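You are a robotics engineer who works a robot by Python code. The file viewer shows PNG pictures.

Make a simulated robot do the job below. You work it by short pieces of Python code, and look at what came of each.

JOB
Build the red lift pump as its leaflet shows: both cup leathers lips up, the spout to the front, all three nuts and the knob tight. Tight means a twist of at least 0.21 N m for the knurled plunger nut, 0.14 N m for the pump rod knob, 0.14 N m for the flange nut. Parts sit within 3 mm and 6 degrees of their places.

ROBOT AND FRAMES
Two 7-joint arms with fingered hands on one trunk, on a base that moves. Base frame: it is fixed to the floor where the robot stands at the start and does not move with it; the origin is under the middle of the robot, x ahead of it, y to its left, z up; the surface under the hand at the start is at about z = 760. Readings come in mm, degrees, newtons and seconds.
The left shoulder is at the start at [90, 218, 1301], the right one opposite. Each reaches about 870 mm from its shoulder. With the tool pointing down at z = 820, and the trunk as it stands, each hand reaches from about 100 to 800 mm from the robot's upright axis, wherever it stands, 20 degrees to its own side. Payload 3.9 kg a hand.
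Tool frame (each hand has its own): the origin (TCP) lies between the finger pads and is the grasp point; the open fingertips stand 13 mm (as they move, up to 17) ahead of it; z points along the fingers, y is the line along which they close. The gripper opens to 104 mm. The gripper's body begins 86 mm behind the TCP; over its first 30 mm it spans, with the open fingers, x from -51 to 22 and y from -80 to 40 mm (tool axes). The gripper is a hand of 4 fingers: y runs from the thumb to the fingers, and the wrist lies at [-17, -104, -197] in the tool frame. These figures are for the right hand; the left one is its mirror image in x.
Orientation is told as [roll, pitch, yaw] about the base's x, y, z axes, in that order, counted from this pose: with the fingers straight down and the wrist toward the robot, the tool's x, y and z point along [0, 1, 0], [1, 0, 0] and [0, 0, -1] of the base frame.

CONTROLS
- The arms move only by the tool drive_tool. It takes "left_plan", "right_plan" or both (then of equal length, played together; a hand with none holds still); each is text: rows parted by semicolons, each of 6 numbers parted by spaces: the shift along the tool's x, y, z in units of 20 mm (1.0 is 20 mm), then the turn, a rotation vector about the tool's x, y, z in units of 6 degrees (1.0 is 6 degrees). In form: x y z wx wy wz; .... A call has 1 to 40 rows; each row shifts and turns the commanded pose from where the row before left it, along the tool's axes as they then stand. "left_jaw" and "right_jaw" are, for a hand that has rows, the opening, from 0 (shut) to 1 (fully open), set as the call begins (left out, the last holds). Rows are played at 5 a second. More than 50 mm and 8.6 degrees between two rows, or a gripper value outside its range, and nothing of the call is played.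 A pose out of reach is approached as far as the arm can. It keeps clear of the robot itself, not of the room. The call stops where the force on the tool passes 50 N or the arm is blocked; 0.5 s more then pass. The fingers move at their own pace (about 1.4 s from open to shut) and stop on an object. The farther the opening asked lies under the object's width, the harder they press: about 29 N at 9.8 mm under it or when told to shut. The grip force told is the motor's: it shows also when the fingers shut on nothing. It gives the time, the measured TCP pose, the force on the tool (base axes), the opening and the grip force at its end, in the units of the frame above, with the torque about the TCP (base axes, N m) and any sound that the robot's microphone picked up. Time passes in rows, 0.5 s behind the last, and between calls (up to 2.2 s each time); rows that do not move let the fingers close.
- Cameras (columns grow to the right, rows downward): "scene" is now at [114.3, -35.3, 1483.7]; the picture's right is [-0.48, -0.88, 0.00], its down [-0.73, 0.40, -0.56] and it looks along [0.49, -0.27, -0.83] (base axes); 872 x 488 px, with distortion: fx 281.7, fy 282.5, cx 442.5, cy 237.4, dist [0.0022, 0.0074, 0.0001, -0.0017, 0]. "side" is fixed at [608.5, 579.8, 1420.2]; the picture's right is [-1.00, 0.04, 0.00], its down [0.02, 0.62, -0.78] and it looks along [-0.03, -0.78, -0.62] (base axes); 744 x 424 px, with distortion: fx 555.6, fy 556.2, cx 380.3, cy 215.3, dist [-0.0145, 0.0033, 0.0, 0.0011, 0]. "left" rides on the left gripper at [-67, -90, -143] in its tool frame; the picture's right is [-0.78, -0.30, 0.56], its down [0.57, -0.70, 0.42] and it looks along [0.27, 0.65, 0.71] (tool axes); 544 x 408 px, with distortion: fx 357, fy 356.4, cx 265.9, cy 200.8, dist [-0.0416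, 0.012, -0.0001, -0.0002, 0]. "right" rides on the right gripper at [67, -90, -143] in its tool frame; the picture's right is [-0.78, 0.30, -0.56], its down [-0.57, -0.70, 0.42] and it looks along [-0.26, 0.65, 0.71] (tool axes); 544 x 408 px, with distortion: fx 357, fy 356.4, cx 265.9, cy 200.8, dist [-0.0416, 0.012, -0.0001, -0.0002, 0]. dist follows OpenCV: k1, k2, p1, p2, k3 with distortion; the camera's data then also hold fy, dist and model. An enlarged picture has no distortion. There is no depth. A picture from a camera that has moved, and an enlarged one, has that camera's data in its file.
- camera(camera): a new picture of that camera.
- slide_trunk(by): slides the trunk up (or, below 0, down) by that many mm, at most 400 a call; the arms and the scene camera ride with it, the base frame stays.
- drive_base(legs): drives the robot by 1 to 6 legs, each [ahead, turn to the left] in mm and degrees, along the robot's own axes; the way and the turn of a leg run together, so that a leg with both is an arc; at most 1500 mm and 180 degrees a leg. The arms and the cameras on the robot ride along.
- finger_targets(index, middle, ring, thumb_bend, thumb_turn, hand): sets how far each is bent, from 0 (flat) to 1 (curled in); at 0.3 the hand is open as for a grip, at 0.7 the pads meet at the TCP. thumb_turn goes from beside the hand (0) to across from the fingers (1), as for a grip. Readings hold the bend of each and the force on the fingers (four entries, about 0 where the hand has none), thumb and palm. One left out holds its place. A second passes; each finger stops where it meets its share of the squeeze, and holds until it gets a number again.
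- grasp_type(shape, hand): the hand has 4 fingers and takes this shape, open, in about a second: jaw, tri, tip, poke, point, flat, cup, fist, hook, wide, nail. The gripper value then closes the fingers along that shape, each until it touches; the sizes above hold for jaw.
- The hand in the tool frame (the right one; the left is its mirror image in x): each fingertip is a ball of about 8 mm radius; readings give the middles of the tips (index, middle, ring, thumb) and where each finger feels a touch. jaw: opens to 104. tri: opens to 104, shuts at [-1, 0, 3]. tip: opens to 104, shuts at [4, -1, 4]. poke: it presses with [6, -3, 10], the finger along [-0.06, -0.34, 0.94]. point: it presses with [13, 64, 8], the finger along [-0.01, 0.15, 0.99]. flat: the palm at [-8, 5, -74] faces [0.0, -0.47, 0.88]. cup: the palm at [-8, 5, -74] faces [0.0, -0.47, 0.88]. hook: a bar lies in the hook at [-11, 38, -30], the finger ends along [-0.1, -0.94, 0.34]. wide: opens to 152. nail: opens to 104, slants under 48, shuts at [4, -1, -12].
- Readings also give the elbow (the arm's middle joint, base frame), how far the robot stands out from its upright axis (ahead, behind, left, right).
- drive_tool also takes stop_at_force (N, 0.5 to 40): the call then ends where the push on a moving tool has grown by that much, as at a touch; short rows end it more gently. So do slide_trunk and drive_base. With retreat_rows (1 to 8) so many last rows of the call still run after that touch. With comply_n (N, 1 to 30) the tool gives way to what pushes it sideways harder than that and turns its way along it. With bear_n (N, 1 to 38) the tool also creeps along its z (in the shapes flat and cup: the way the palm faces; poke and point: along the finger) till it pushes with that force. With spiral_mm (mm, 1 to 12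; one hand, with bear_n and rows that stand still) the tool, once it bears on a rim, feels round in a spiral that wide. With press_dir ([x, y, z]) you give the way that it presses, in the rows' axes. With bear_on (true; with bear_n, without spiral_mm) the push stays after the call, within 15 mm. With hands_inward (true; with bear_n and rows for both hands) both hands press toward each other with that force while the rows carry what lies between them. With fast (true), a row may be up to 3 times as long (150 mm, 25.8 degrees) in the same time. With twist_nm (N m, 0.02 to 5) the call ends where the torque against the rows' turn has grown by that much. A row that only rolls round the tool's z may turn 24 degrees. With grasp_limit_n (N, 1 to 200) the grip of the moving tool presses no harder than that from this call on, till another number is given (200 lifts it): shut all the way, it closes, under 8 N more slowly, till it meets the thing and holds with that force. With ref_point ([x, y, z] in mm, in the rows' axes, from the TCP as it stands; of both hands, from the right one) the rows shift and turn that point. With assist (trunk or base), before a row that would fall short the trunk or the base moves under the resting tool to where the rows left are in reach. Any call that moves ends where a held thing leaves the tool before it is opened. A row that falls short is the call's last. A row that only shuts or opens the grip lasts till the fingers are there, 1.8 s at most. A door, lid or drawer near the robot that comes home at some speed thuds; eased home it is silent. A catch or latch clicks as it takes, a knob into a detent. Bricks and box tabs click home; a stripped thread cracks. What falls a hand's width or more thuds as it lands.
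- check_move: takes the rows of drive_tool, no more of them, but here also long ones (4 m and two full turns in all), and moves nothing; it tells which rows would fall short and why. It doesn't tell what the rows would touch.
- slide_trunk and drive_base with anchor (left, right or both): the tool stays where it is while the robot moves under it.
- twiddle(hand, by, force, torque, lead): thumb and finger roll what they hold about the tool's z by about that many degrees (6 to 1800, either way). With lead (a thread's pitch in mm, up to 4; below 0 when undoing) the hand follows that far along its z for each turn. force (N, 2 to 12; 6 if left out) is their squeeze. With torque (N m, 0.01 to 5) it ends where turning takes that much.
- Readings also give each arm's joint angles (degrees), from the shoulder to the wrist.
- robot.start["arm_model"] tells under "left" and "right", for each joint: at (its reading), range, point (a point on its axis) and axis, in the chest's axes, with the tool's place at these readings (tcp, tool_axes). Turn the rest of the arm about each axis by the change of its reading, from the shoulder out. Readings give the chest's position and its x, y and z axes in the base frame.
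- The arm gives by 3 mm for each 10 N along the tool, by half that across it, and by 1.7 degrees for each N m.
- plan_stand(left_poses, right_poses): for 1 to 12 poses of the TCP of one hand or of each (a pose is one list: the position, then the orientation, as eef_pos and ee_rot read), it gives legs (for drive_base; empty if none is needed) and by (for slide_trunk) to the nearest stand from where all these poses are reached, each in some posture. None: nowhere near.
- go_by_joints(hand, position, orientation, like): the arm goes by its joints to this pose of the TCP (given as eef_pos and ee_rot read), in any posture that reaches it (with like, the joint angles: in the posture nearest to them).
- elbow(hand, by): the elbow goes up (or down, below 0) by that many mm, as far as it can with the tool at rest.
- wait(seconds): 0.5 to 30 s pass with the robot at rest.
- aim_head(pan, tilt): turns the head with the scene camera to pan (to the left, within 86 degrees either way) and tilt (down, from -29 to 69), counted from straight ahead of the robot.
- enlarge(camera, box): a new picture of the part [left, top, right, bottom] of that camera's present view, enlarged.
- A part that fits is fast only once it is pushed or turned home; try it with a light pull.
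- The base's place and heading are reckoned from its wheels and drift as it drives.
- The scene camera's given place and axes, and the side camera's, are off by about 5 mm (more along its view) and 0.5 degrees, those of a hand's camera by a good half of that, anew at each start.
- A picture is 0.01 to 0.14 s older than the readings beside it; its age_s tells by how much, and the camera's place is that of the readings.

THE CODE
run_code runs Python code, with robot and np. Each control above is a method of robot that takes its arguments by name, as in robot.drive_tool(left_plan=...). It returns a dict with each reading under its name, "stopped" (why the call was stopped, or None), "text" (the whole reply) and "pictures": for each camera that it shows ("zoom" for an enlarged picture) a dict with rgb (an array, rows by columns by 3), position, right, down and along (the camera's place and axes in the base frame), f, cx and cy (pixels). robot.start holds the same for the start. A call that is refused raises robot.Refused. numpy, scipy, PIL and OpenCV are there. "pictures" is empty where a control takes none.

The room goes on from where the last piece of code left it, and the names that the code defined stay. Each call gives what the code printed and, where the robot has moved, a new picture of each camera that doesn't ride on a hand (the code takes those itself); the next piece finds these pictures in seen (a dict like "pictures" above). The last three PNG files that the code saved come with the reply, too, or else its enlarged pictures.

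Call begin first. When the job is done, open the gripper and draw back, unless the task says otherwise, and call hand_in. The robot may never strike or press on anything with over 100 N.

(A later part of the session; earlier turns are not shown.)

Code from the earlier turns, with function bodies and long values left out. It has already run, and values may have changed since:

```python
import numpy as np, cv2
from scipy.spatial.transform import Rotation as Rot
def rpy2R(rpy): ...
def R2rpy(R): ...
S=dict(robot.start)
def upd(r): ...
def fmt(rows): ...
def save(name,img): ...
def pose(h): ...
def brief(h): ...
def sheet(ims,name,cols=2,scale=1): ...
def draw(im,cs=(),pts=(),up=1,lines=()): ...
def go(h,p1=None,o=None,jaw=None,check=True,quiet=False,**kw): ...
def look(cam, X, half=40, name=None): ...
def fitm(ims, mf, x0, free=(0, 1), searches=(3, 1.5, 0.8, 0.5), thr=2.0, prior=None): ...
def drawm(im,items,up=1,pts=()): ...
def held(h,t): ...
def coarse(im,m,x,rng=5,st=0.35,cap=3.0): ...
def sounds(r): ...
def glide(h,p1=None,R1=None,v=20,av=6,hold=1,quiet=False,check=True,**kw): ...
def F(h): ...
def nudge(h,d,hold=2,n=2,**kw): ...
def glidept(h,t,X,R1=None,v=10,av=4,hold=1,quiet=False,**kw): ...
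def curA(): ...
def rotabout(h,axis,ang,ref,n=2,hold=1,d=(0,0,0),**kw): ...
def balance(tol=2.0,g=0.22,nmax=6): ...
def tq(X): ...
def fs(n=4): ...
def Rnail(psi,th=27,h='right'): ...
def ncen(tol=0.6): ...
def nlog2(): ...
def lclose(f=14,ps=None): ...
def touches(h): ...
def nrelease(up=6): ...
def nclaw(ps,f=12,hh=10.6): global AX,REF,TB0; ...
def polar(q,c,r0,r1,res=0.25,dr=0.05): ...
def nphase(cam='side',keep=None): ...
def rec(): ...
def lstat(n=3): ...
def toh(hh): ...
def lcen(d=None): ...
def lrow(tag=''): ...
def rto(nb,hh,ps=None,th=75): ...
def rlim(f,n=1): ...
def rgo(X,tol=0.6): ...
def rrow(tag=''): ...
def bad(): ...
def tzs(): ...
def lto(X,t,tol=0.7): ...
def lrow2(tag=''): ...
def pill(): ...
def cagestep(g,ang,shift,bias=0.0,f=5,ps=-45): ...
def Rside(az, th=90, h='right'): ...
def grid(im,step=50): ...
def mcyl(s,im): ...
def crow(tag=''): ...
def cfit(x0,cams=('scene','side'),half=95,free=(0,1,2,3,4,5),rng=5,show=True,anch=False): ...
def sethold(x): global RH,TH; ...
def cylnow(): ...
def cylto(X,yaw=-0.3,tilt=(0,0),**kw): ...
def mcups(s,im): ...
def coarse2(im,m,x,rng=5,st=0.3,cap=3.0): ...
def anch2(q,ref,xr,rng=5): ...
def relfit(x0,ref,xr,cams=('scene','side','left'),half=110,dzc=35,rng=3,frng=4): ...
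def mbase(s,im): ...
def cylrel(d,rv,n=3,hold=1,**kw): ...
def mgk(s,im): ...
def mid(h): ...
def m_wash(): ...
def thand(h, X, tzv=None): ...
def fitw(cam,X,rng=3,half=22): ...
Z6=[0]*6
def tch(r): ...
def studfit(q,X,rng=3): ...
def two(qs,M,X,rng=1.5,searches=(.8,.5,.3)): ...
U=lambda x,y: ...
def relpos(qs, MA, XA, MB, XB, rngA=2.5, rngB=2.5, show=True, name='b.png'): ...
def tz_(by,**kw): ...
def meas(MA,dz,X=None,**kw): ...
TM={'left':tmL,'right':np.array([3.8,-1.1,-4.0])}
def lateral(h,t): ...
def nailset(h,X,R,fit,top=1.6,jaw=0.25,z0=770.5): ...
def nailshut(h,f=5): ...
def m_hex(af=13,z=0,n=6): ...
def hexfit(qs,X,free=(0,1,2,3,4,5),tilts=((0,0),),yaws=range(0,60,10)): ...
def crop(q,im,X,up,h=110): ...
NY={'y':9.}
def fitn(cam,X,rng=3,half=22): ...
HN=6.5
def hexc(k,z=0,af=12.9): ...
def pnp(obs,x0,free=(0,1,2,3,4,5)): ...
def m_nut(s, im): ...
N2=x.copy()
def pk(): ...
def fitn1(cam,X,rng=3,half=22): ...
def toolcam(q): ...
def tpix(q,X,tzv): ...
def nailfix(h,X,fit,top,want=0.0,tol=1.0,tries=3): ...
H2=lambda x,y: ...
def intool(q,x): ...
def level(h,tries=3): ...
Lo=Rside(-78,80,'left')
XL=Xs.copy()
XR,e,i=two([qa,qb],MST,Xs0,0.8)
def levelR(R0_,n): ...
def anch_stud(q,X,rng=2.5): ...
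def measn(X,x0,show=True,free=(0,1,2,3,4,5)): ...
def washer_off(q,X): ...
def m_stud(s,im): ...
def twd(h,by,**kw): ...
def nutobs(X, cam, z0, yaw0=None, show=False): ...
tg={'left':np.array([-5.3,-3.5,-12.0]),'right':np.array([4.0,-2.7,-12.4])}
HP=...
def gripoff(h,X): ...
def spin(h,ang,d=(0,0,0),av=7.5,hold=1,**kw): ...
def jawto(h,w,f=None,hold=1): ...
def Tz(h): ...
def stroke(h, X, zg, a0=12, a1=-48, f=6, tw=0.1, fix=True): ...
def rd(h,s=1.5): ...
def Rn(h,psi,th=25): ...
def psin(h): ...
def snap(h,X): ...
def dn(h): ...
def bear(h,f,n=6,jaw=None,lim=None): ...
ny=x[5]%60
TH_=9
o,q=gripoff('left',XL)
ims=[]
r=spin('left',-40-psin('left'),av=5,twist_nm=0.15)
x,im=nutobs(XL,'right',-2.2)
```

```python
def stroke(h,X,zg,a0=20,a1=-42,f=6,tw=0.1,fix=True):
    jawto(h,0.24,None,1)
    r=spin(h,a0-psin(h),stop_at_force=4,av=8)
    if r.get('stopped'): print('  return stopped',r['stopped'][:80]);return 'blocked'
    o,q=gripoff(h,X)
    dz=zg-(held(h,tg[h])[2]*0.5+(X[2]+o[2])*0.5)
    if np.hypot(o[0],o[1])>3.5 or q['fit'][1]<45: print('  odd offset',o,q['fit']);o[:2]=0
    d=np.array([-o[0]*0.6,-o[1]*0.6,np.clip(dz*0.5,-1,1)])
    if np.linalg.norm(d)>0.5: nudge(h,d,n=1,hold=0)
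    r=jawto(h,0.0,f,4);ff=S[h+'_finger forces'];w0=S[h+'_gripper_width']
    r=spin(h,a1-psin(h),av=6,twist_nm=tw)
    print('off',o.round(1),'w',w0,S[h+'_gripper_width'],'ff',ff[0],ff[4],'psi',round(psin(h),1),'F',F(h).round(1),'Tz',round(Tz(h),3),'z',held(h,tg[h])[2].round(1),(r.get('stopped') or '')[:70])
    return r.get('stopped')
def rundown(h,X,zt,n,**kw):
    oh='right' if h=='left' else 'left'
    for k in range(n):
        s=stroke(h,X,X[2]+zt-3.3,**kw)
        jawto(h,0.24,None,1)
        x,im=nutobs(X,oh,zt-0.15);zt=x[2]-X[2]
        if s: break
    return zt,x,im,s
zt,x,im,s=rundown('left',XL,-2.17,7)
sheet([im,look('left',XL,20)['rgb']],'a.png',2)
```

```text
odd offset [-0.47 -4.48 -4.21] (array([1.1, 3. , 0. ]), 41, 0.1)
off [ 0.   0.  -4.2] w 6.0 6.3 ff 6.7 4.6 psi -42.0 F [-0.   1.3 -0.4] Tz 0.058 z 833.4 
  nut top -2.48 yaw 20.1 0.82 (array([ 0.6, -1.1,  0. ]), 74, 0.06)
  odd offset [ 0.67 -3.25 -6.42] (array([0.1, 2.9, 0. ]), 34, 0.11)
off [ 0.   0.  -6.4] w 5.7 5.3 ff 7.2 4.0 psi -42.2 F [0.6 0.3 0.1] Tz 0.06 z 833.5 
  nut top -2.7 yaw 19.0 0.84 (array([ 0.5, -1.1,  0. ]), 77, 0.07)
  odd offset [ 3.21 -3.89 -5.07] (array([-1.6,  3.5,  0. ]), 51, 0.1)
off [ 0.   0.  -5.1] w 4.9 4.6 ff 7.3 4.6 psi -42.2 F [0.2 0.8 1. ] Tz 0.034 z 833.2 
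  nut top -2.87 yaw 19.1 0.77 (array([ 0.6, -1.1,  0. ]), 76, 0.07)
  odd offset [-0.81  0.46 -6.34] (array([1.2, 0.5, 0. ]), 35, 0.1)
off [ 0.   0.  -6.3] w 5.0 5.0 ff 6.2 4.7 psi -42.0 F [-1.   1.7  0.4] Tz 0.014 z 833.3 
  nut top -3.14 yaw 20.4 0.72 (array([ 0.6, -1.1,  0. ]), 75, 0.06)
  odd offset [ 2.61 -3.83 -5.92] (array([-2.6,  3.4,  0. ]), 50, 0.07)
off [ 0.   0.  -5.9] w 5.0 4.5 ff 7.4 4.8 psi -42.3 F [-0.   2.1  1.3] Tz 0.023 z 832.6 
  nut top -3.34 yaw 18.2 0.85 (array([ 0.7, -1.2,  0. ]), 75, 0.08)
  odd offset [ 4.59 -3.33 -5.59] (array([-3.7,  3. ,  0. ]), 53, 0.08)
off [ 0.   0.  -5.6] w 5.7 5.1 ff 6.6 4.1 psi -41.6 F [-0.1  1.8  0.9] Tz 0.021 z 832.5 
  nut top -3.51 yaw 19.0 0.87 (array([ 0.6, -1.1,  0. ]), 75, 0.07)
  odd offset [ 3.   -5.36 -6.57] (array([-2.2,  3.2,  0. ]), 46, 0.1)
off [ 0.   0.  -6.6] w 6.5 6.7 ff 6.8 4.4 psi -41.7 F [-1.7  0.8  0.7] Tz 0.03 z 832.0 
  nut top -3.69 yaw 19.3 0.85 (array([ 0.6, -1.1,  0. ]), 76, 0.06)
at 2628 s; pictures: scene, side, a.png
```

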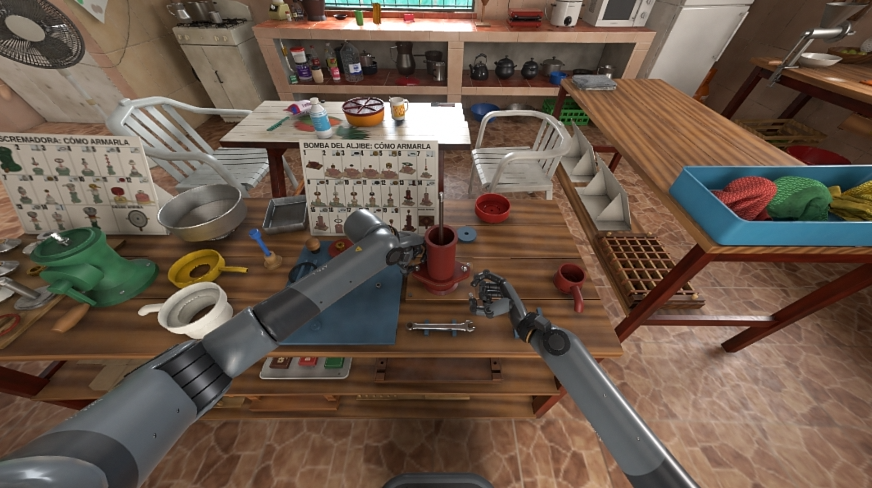

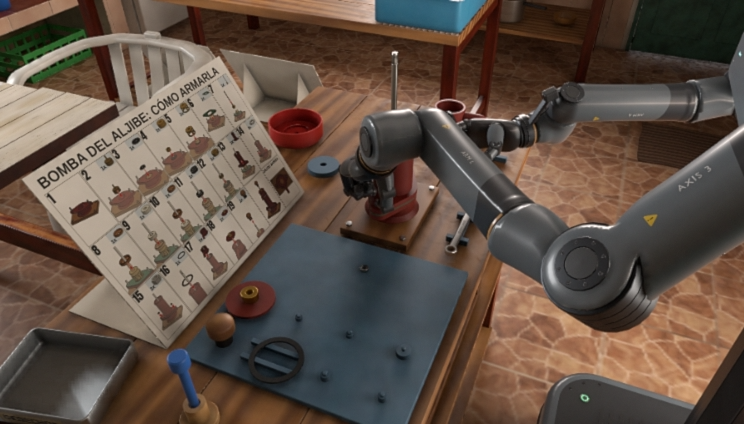

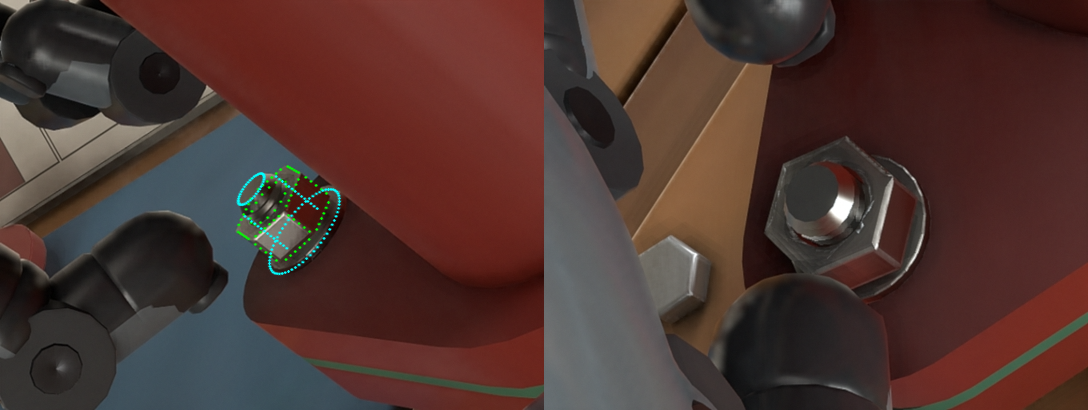

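```python
def stroke(h,X,zg,a0=20,a1=-42,f=6,tw=0.1,meas_end=True):
    jawto(h,0.24,None,1)
    def cen():
        o,q=gripoff(h,X);dz=zg-(held(h,tg[h])[2]*0.5+(X[2]+o[2])*0.5)
        if np.hypot(o[0],o[1])>3.5 or q['fit'][1]<55: print('  odd offset',o,q['fit']);o[:2]=0
        return o,np.array([-o[0]*0.5,-o[1]*0.5,np.clip(dz*0.5,-1,1)])
    d=np.zeros(3)
    if meas_end: o,d=cen()
    r=spin(h,a0-psin(h),d=d,stop_at_force=4,av=8)
    if r.get('stopped'): print('  return stopped',r['stopped'][:80]);return 'blocked'
    if not meas_end:
        o,d=cen()
        if np.linalg.norm(d)>0.5: nudge(h,d,n=1,hold=0)
    r=jawto(h,0.0,f,4);ff=S[h+'_finger forces'];w0=S[h+'_gripper_width']
    r=spin(h,a1-psin(h),av=6,twist_nm=tw)
    print('off',o.round(1),'w',w0,S[h+'_gripper_width'],'ff',ff[0],ff[4],'psi',round(psin(h),1),'F',F(h).round(1),'Tz',round(Tz(h),3),'z',held(h,tg[h])[2].round(1),(r.get('stopped') or '')[:70])
    return r.get('stopped')
def rundown(h,X,zt,n,**kw):
    oh='right' if h=='left' else 'left';last=None
    for k in range(n):
        s=stroke(h,X,X[2]+zt-3.3,**kw)
        jawto(h,0.24,None,1)
        x,im=nutobs(X,oh,zt-0.15);zt=x[2]-X[2]
        if s: break
        if last is not None and abs((x[5]-last+30)%60-30)>10: print('  the nut did not follow');break
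        last=x[5]
    return zt,x,im,s
zt,x,im,s=rundown('left',XL,zt,9)
sheet([im,look('left',XL,20)['rgb']],'a.png',2)
```

```text
off [ 1.1 -0.2 -7.2] w 5.4 5.7 ff 7.2 4.6 psi -42.1 F [2.3 2.8 1.7] Tz 0.03 z 832.7 
  nut top -3.85 yaw 18.9 0.85 (array([ 0.6, -1.2,  0. ]), 77, 0.08)
off [-0.9 -0.9 -6.1] w 6.4 6.1 ff 3.8 1.9 psi -42.3 F [2.4 0.5 1. ] Tz -0.014 z 831.7 
  nut top -4.11 yaw 20.0 0.87 (array([ 0.4, -1.2,  0. ]), 78, 0.07)
off [-1.6  0.6 -6.7] w 5.6 5.6 ff 6.7 5.0 psi -42.3 F [1.6 1.7 1.5] Tz 0.016 z 831.7 
  nut top -4.29 yaw 18.2 0.9 (array([ 0.6, -1. ,  0. ]), 75, 0.08)
off [-0.  -0.1 -7.4] w 5.9 6.0 ff 6.7 4.3 psi -42.1 F [ 1.9  0.6 -0.6] Tz -0.002 z 832.2 
  nut top -4.5 yaw 18.9 0.82 (array([ 0.7, -1.2,  0. ]), 75, 0.07)
off [-0.1  0.4 -6.4] w 6.2 6.3 ff 6.7 4.0 psi -41.8 F [1.3 1.1 1.4] Tz 0.053 z 829.7 
  nut top -4.73 yaw 19.2 0.76 (array([ 0.7, -1.1,  0. ]), 74, 0.05)
off [-0.2  0.3 -7.9] w 6.0 5.6 ff 7.0 4.1 psi -41.8 F [1.  2.2 0.3] Tz 0.04 z 831.0 
  nut top -4.93 yaw 19.8 0.81 (array([ 0.7, -1.1,  0. ]), 79, 0.06)
off [-0.4  0.1 -7.8] w 5.5 5.6 ff 6.8 4.9 psi -42.2 F [ 0.  -0.3  0.8] Tz 0.028 z 830.7 
  nut top -5.21 yaw 19.5 0.7 (array([ 0.6, -1.2,  0. ]), 79, 0.08)
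off [ 0.   0.4 -8.2] w 4.4 3.3 ff 8.4 4.5 psi -42.3 F [1.2 0.1 2.4] Tz -0.053 z 830.9 
  nut top -5.36 yaw 31.8 0.78 (array([ 0.5, -1.3,  0. ]), 84, 0.07)
  the nut did not follow
at 2698 s; pictures: scene, side, a.png
```

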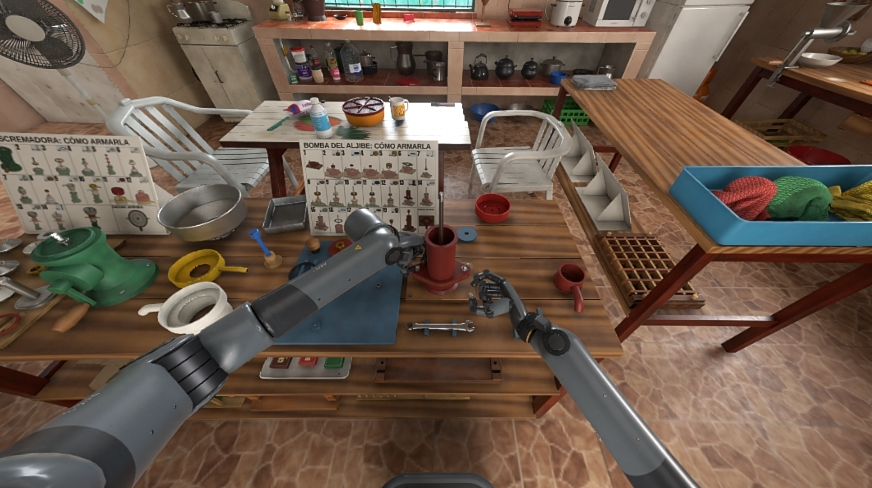

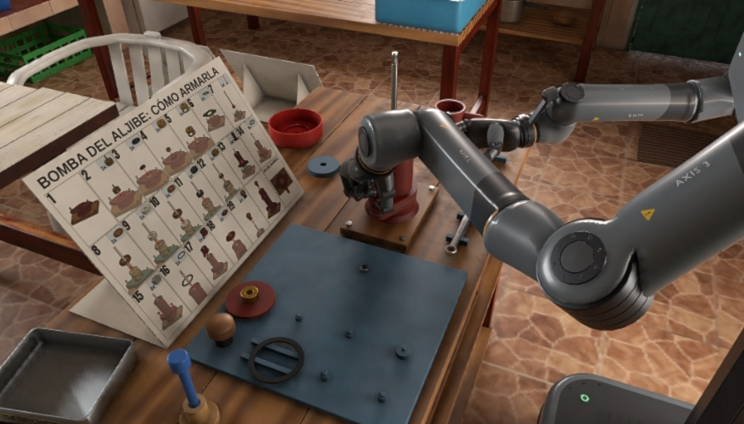

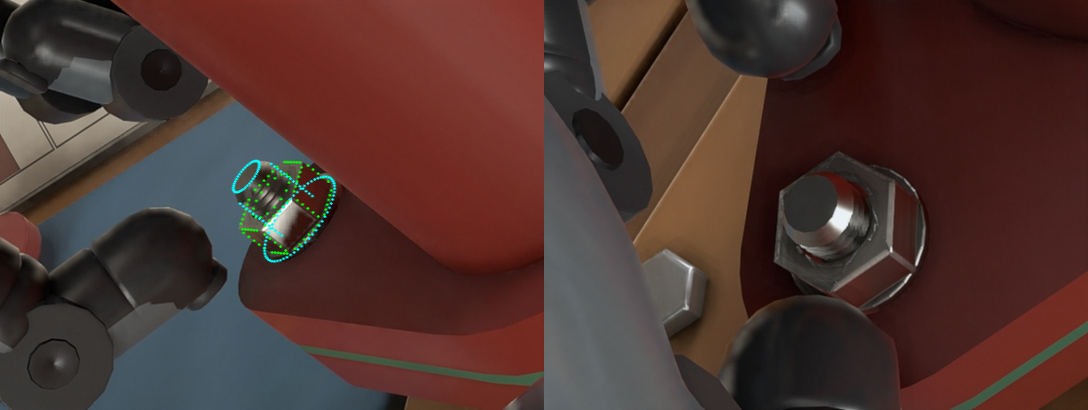

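```python
def Tavg(h,n=5):
    v=[];f=[]
    for k in range(n):
        upd(robot.wait(seconds=0.5));v.append(Tz(h));f.append(F(h))
    return np.mean(v),np.mean(f,0)
def lim(h,f):
    r=upd(robot.drive_tool(**{h+'_plan':fmt([Z6]*2)},grasp_limit_n=f));sounds(r);return r
o,q=gripoff('left',XL);print(o,q['fit'])
r=spin('left',20-psin('left'),d=[-o[0]*.6,-o[1]*.6,-0.7],stop_at_force=4);print(r.get('stopped'))
t0,f0=Tavg('left');print('free',round(t0,3),f0.round(1))
jawto('left',0.0,8,4);print(S['left_gripper_width'],S['left_finger forces'],tch(S))
for f in (14,20):
    lim('left',f);print(f,S['left_gripper_width'],S['left_finger forces'],F('left').round(1),tch(S))
t,f=Tavg('left');print('gripped',round(t-t0,3),f.round(1))
ims=[];snap('left',XL);sheet(ims,'a.png',2)
```

```text
[-1.27  0.14 -7.24] (array([ 1. , -0.4,  0. ]), 87, 0.07)
None
free -0.008 [0.1 0.2 0. ]
4.3 [4.1, 0.0, 0.0, 0.0, 3.4, 0.1] ['left_touch: [[-5.7, 0.7, -6.8], -, -, [-5.6, -6.5, -6.9]]']
14 2.0 [12.5, 0.0, 0.0, 0.0, 10.5, 0.1] [1.  0.4 3. ] ['left_touch: [[-6.7, 0.2, -6.9], -, -, [-4.3, -7.0, -5.3]]']
20 1.4 [17.3, 0.1, 0.0, 0.1, 15.8, 0.0] [ 1.1 -0.   3.7] ['left_touch: [[-7.2, 0.4, -6.9], -, -, [-5.4, -7.3, -5.0]]']
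gripped 0.026 [1.5 0.8 4.2]
psi 20.2 w 0.0 F [2.7 2.6 4. ] z 831.8 ['left_touch: [[-6.4, -1.3, -8.6], -, -, [-4.2, -3.1, -8.7]]'] [-7.0, 3.2, -12.4] [0.9, -5.7, -15.9] [21.5, 0.1, 0.0, 0.0, 19.6, 0.1]
at 2708 s; pictures: scene, side, a.png
```

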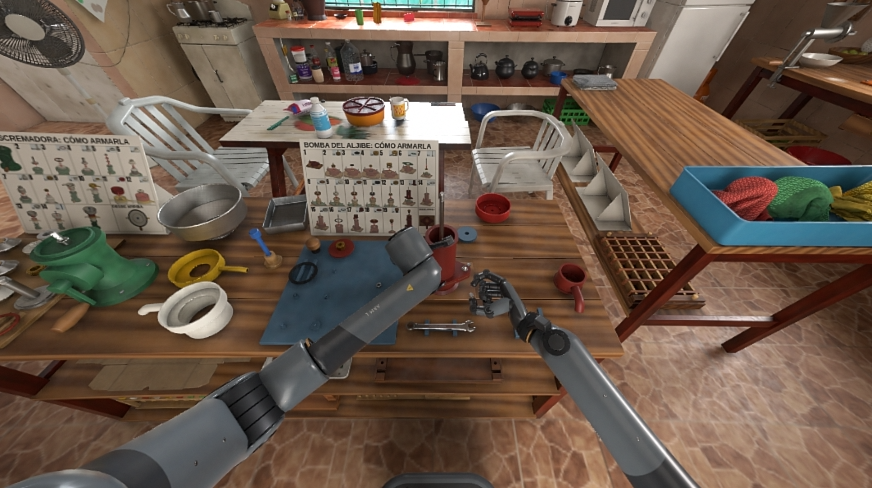

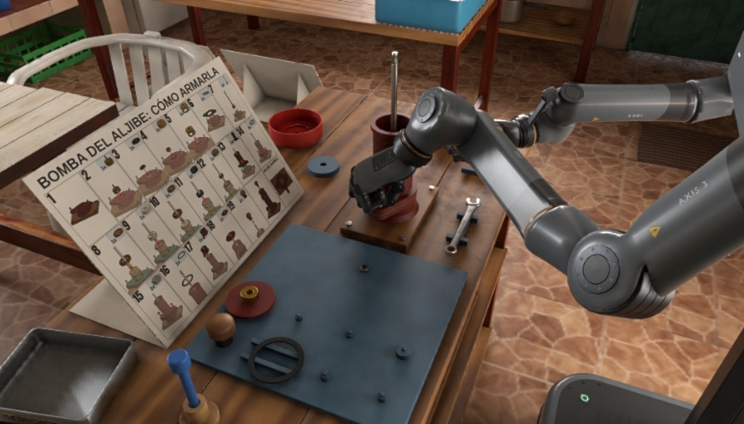

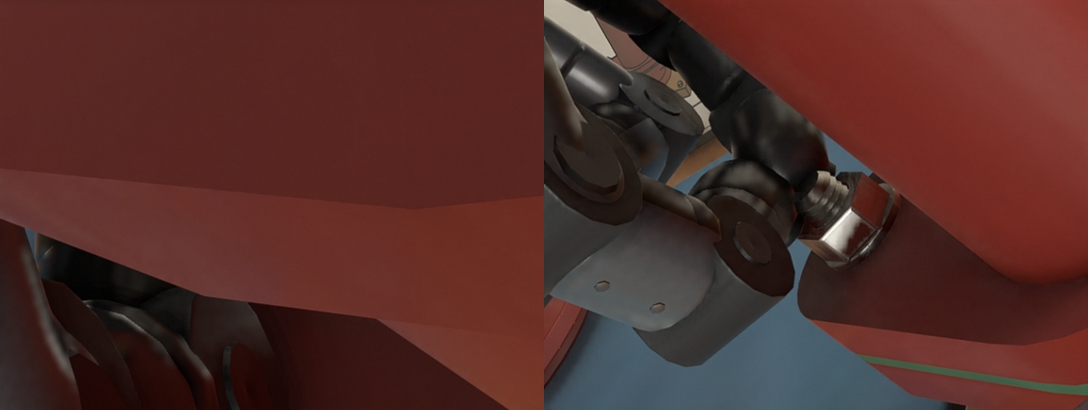

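```python
jawto('left',0.24,5,3)
spin('left',-35,stop_at_force=4)
x,im=nutobs(XL,'right',-5.3)
nudge('left',[0,5,18],n=3,hold=0,stop_at_force=4);nudge('left',[0,40,15],n=4,hold=0,stop_at_force=4)
glide('left',[540,300,930],[0,0,-10],v=25)
glide('left',[520,420,940],[0,0,0],v=25)
a=look('right',[480,0,780],110);b=look('scene',[470,10,780],60)
glide('right',[480,-70,930],Rside(80,50),v=15,av=5)
glide('right',[480,-40,925],[0,0,15],v=15,av=5);print(S['right_joint angles'])
c=look('right',[470,10,780],110)
sheet([im,b['rgb'],c['rgb'],a['rgb']],'a.png',2)
```

```text
nut top -5.35 yaw 32.7 0.76 (array([ 0.5, -0.9,  0. ]), 92, 0.07)
left p [540.1 299.6 931.3] rpy [  0.3   0.  -10.1] F [ 0.1 -0.6  0.3] T [-0.01 -0.01 -0.02] w 25.3 gf 0.1 ff [0.0, 0.0, 0.0, 0.0, 0.0, 0.0] stop: None
left p [520.2 420.4 939.6] rpy [-0.3  0.4 -0.3] F [ 0.5 -0.2 -1. ] T [ 0.01  0.01 -0.01] w 25.3 gf 0.1 ff [0.0, 0.0, 0.0, 0.0, 0.0, 0.0] stop: None
right p [479.5 -69.2 929.6] rpy [ 49.8  -0.4 -10.2] F [-0.7  0.1  0.2] T [-0.01  0.02  0.02] w 25.9 gf 0.0 ff [0.1, 0.0, 0.0, 0.0, 0.0, 0.1] stop: None
right p [480.6 -39.4 924.5] rpy [ 0.1  0.2 15. ] F [ 0.3 -0.3 -0.9] T [-0.02 -0.01 -0.04] w 25.9 gf 0.0 ff [0.1, 0.1, 0.0, 0.0, 0.1, 0.0] stop: None
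[15.3, 24.4, -43.3, 125.3, 5.8, -88.1, 40.7]
at 2726 s; pictures: scene, side, a.png
```

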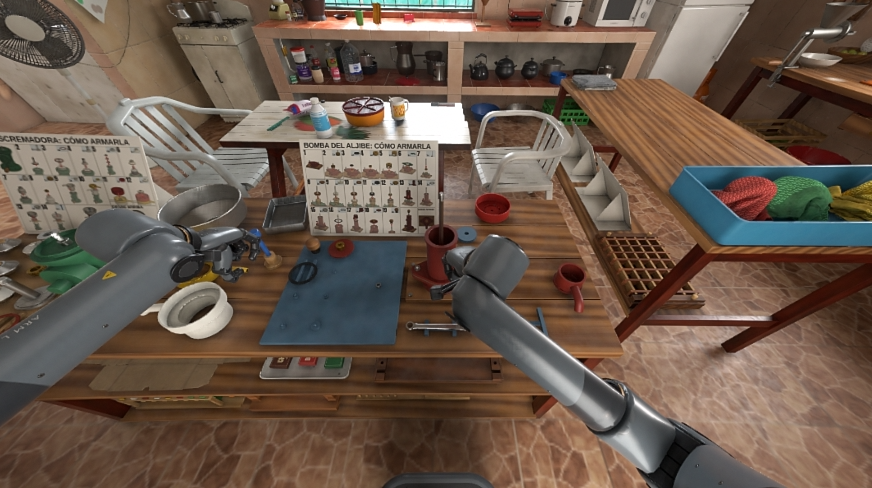

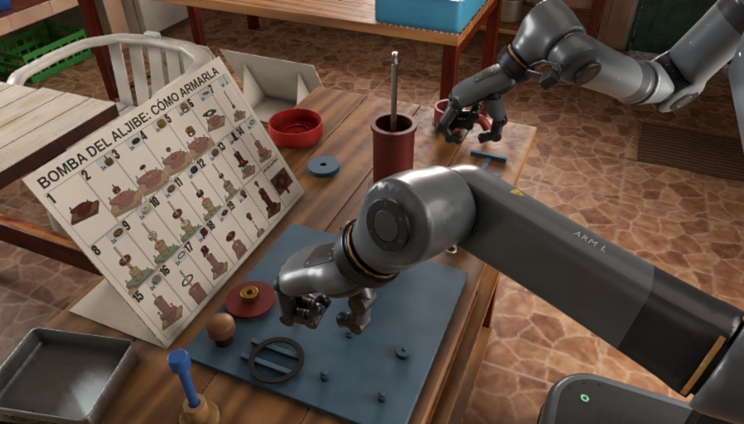

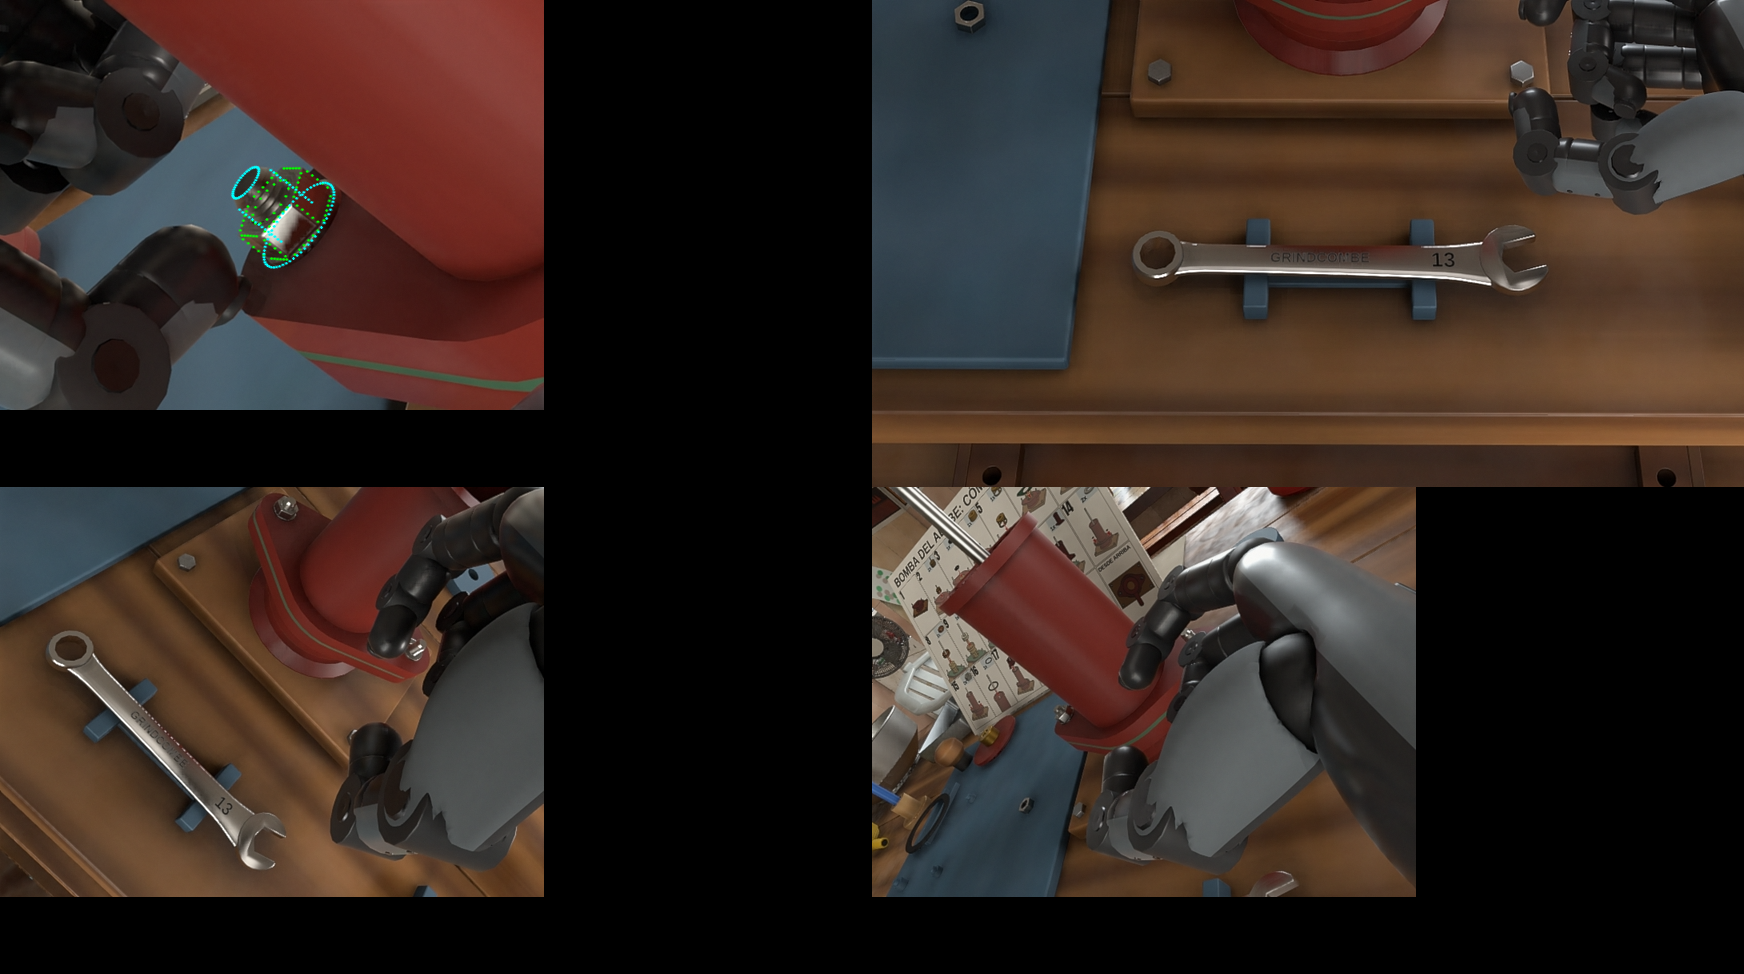

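```python
glide('right',[480,130,860],[0,0,28],v=20,av=4,quiet=True)
NY['y']=43.
TM['right']=np.array([4.8,-1.1,-4.0])
x,im=nailset('right',N2,rpy2R([0,-1.2,31]),fitn,top=6.3,jaw=0.23);print(NY)
level('right')
okk,im=nailfix('right',N2,fitn,6.3,want=0.6,tol=0.8);print(okk,NY,S['right_finger forces'])
save('a.png',im)
```

```text
cam [588.6 170.6 776.8] 30 0.18
   ['right_touch: [-, -, -, [4.7, -16.7, -4.2]]'] [0.0, 0.0, 0.0, 0.0, 3.3, 0.1]
  cam [588.7 170.3 776.8] 33 0.14 tool [  3.4  -2.6 -10.3] across, along [-0.9 -1.6]
{'y': 43.0, 'fit': np.float64(42.9747021357452)}
  ff 0.0 3.3
  ff 0.2 3.0
  ff 3.9 0.0
  ff 3.1 0.3
   37 0.11 tool [  4.2  -4.5 -10.3] across, along [-0.  -3.5]
   ['right_touch: [[11.1, 15.4, -3.4], -, -, [6.2, -15.5, -4.0]]']
   29 0.16 tool [  5.3  -1.  -10.3] across, along [0.9 0.2]
True {'y': 43.0, 'fit': np.float64(43.94418220383613)} [1.2, 0.0, 0.0, 0.0, 0.7, 0.1]
at 2746 s; pictures: scene, side, a.png
```

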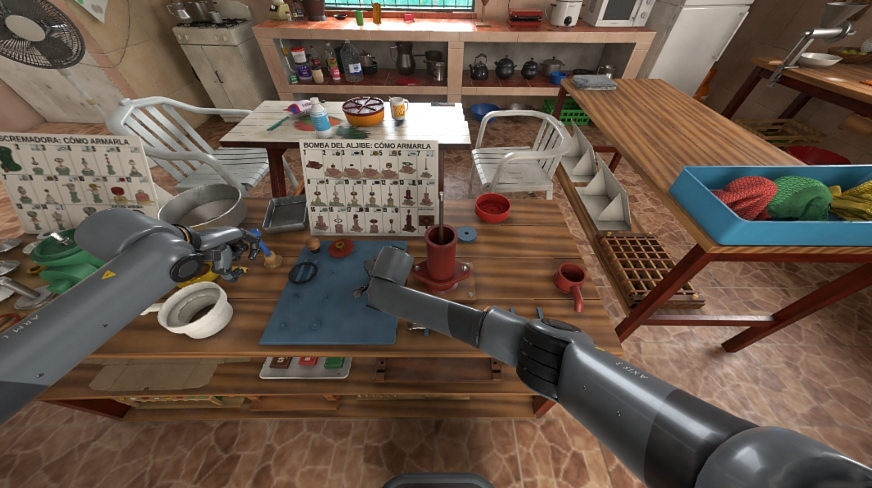

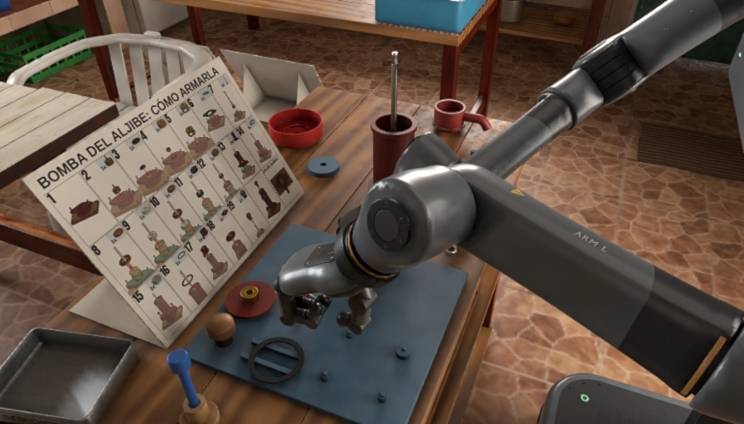

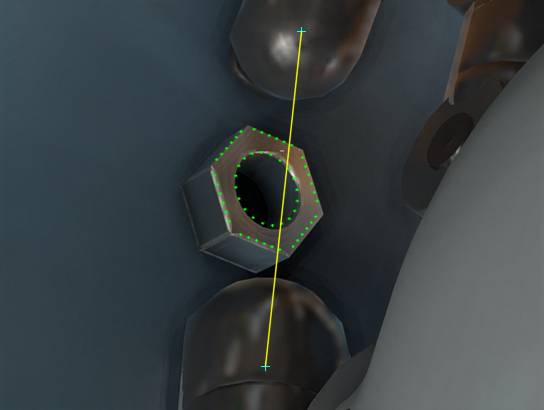

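```python
nailshut('right')
r=upd(robot.drive_tool(right_plan=fmt([Z6]*10),bear_n=1.5));brief('right');print(tch(r))
a=look('right',N2,20)
r=upd(robot.drive_tool(right_plan=fmt([[0,0,-0.05,0,0,0]]*6+[[0,0,-0.2,0,0,0],Z6,Z6])));brief('right');print(tch(r))
q=look('right',held('right',[5.5,-3,-7]),14)
sheet([a['rgb'],q['rgb']],'b.png',2)
save('a.png',cv2.resize(q['rgb'],None,fx=2,fy=2,interpolation=cv2.INTER_CUBIC))
```

```text
right p [591.2 165.2 764.4] rpy [-0.1 -0.1 31.7] F [0.7 0.6 3. ] T [0.01 0.04 0.03] w 9.9 gf 4.9 ff [4.4, 0.1, 0.1, 0.0, 3.6, 0.0] stop: None
   ['right_touch: [[6.0, 5.1, -8.3], -, -, [3.1, -9.0, -9.7]]'] [[7.6, 9.7, -12.7], [-11.8, -2.8, -49.5], [-29.8, -7.4, -56.7], [0.8, -16.2, -14.4]]
right p [592.3 165.5 765.5] rpy [-0.1 -0.1 31.7] F [-0.1 -1.3  1.5] T [0.02 0.02 0.01] w 7.9 gf 4.6 ff [4.4, 0.1, 0.0, 0.1, 3.9, 0.0] stop: None
['right_touch: [[5.6, 3.0, -8.2], -, -, [1.6, -10.1, -10.8]]']
right p [591.3 164.8 775.1] rpy [-0.1 -0.1 31.6] F [-0.5  0.6  0.1] T [ 0.03 -0.01 -0.01] w 7.7 gf 4.9 ff [3.4, 0.1, 0.1, 0.1, 3.7, 0.0] stop: None
['right_touch: [[4.9, 2.7, -8.2], -, -, [1.9, -10.2, -10.4]]']
at 2751 s; pictures: scene, side, b.png, a.png
```

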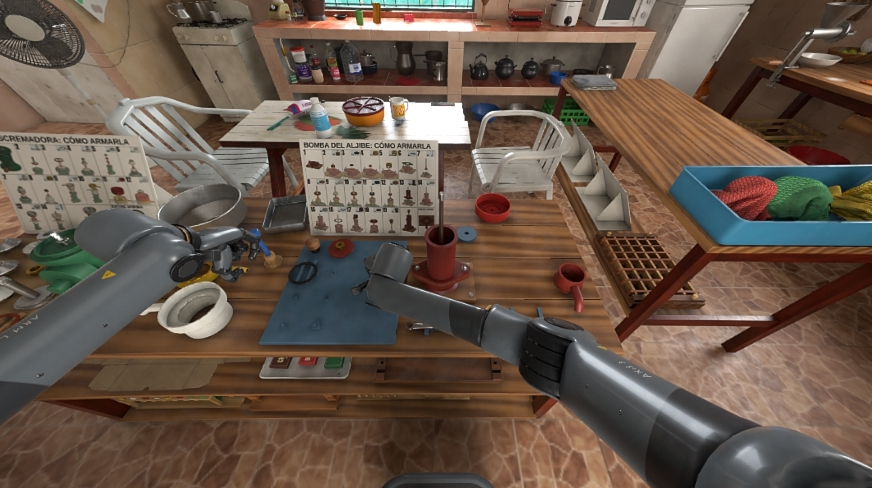

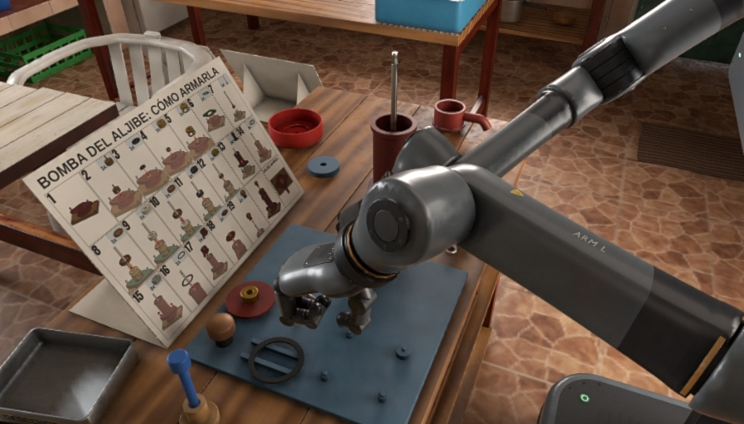

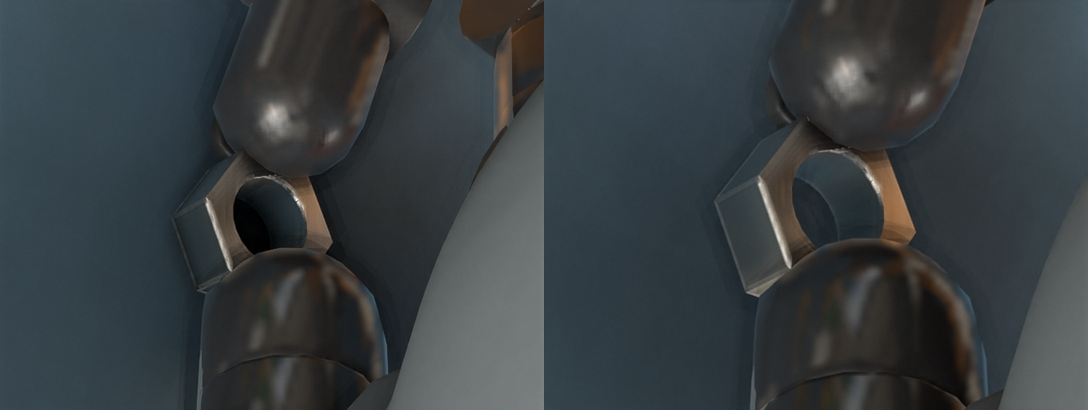

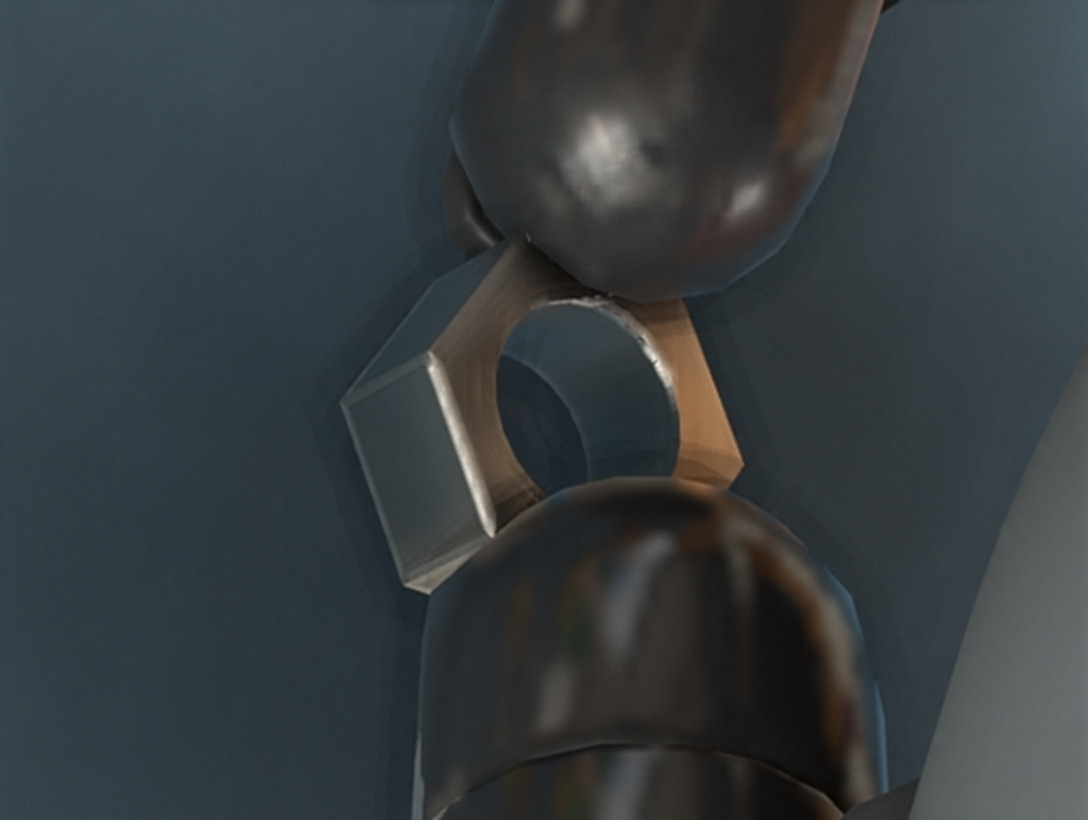

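```python
X=held('right',[5.5,-3,-9])
obs=[(q,hexc(0),H2(527,237)),(q,hexc(1),H2(430,352)),(q,hexc(2),H2(495,538)),(q,hexc(4),H2(744,465)),(q,hexc(1,-HN),H2(341,404)),(q,hexc(2,-HN),H2(405,584)),(q,hexc(0,-HN),H2(437,279))]
x,e=pnp(obs,np.r_[X,0,0,43]);Rm=Rot.from_rotvec(np.radians(x[3:6])).as_matrix();print(x,e,Rm[:,2])
tN,RN=intool(q,x);print(tN,RN[:,2])
def nutinhand(h,tN,RN):
    q=look(h,held(h,tN),14);x=np.r_[q['tcp']+q['R']@tN,np.degrees(Rot.from_matrix(q['R']@RN).as_rotvec())];m_nut.x=x
    x,n,m=fitm([q],m_nut,coarse(q,m_nut,x,2,st=0.2),free=(0,1,3,4,5),searches=(.8,.5,.3));t,Rr=intool(q,x);print('  in hand',t.round(1),Rr[:,2].round(2),n,m,tch(S));m_nut.x=x
    return t,Rr,drawm(q,[(m_nut,x)])
upd(robot.drive_tool(right_plan=fmt([[0,0,-0.3,0,0,0]]*3+[Z6]*15)))
t1,R1_,im=nutinhand('right',tN,RN);save('a.png',im)
```

```text
[587.26 166.7  785.55   0.21  -0.19  46.12] 0.7110812636798666 [-0. -0.  1.]
[  5.    -4.18 -10.38] [-0.01  0.   -1.  ]
  in hand [  5.2  -4.2 -10.4] [ 0.03 -0.03 -1.  ] 57 0.04 ['right_touch: [[5.6, 3.3, -7.7], -, -, [1.9, -9.6, -9.4]]']
at 2755 s; pictures: scene, side, a.png
```

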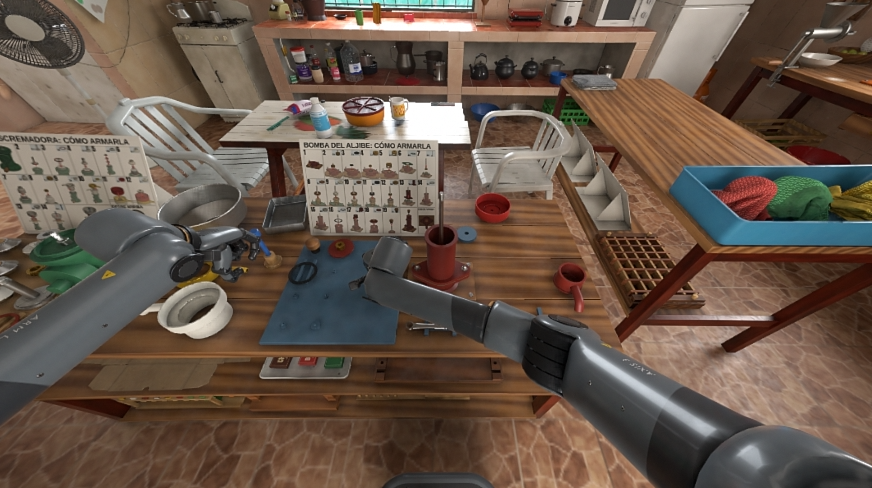

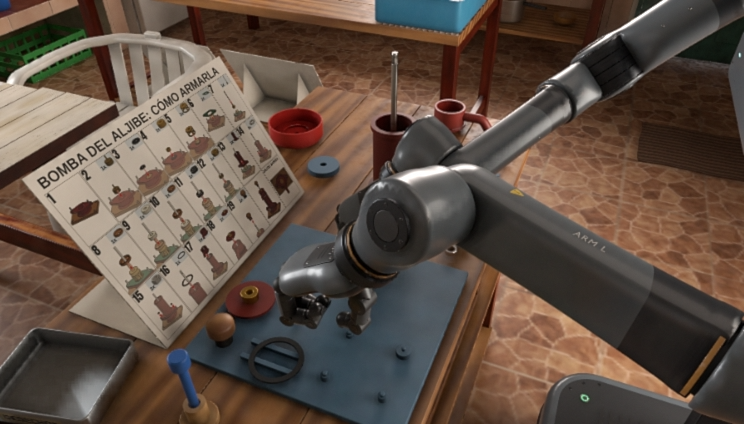

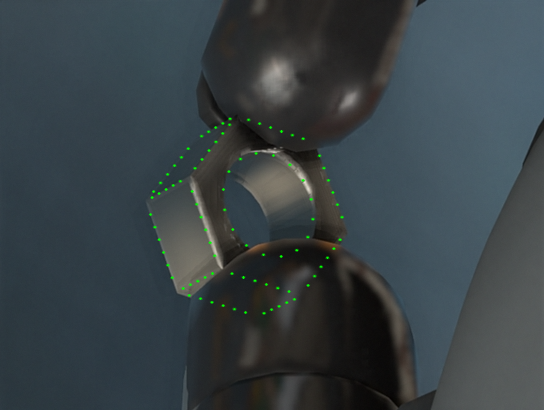

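```python
glidept('right',tN,[520,160,850],rpy2R([0,0,28]),v=12,av=2)
glidept('right',tN,[490,100,862],rpy2R([0,0,22]),v=12,av=2)
glidept('right',tN,[490,-105,862],rpy2R([0,0,8]),v=14,av=2);print(tch(S))
glidept('right',tN,XR+[0,-26,22],rpy2R([0,0,6]),v=12,av=2)
glide('left',[500,280,930],Rside(-80,45,'left'),v=18,av=4,quiet=True)
glide('left',[500,170,915],Lo,v=18,av=4,quiet=True)
glide('left',[500,61,872],Lo,v=15,av=4);print(S['left_joint angles'])
t1,R1_,im=nutinhand('right',t1,R1_)
Xn=held('right',t1)
qa=look('right',(Xn+XR)/2,30);qb=look('left',(Xn+XR)/2,30)
sheet([draw(q,pts=[Xn,XR],up=2)[100:700] for q in (qa,qb)],'b.png',1)
```

```text
at [520.  161.1 849.7] F [ 0.4 -0.5 -0.3] [40.4, 7.8, -64.7, 85.5, 11.4, -67.5, 50.8] 
  at [490.3  99.8 861.4] F [-0.2  1.2 -0.5] [31.9, 16.5, -63.1, 101.3, 6.1, -75.2, 54.5] 
  at [ 487.4 -105.8  861.8] F [ 0.2 -0.1 -0.3] [13.9, 42.5, -48.3, 121.8, 7.9, -72.7, 55.5] 
['right_touch: [[4.3, 3.7, -7.2], -, -, [1.8, -9.3, -10.4]]']
  at [608.1 -94.1 860.5] F [ 0.5 -1.  -0.5] [30.6, 33.8, -47.7, 97.7, 17.5, -67.2, 51.5] 
left p [498.7  62.1 873.6] rpy [-80.    0.2  12.2] F [ 0.1 -0.9  0.1] T [ 0.04 -0.01 -0.01] w 25.3 gf 0.0 ff [0.1, 0.0, 0.0, 0.0, 0.0, 0.0] stop: None
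[-15.4, 17.2, -16.5, 113.3, 75.3, -26.1, 20.0]
  in hand [  6.8  -5.7 -10.4] [ 0.08 -0.15 -0.99] 39 0.12 ['right_touch: [[2.5, 2.3, -5.6], -, -, [2.3, -9.5, -3.7]]']
at 2778 s; pictures: scene, side, b.png
```

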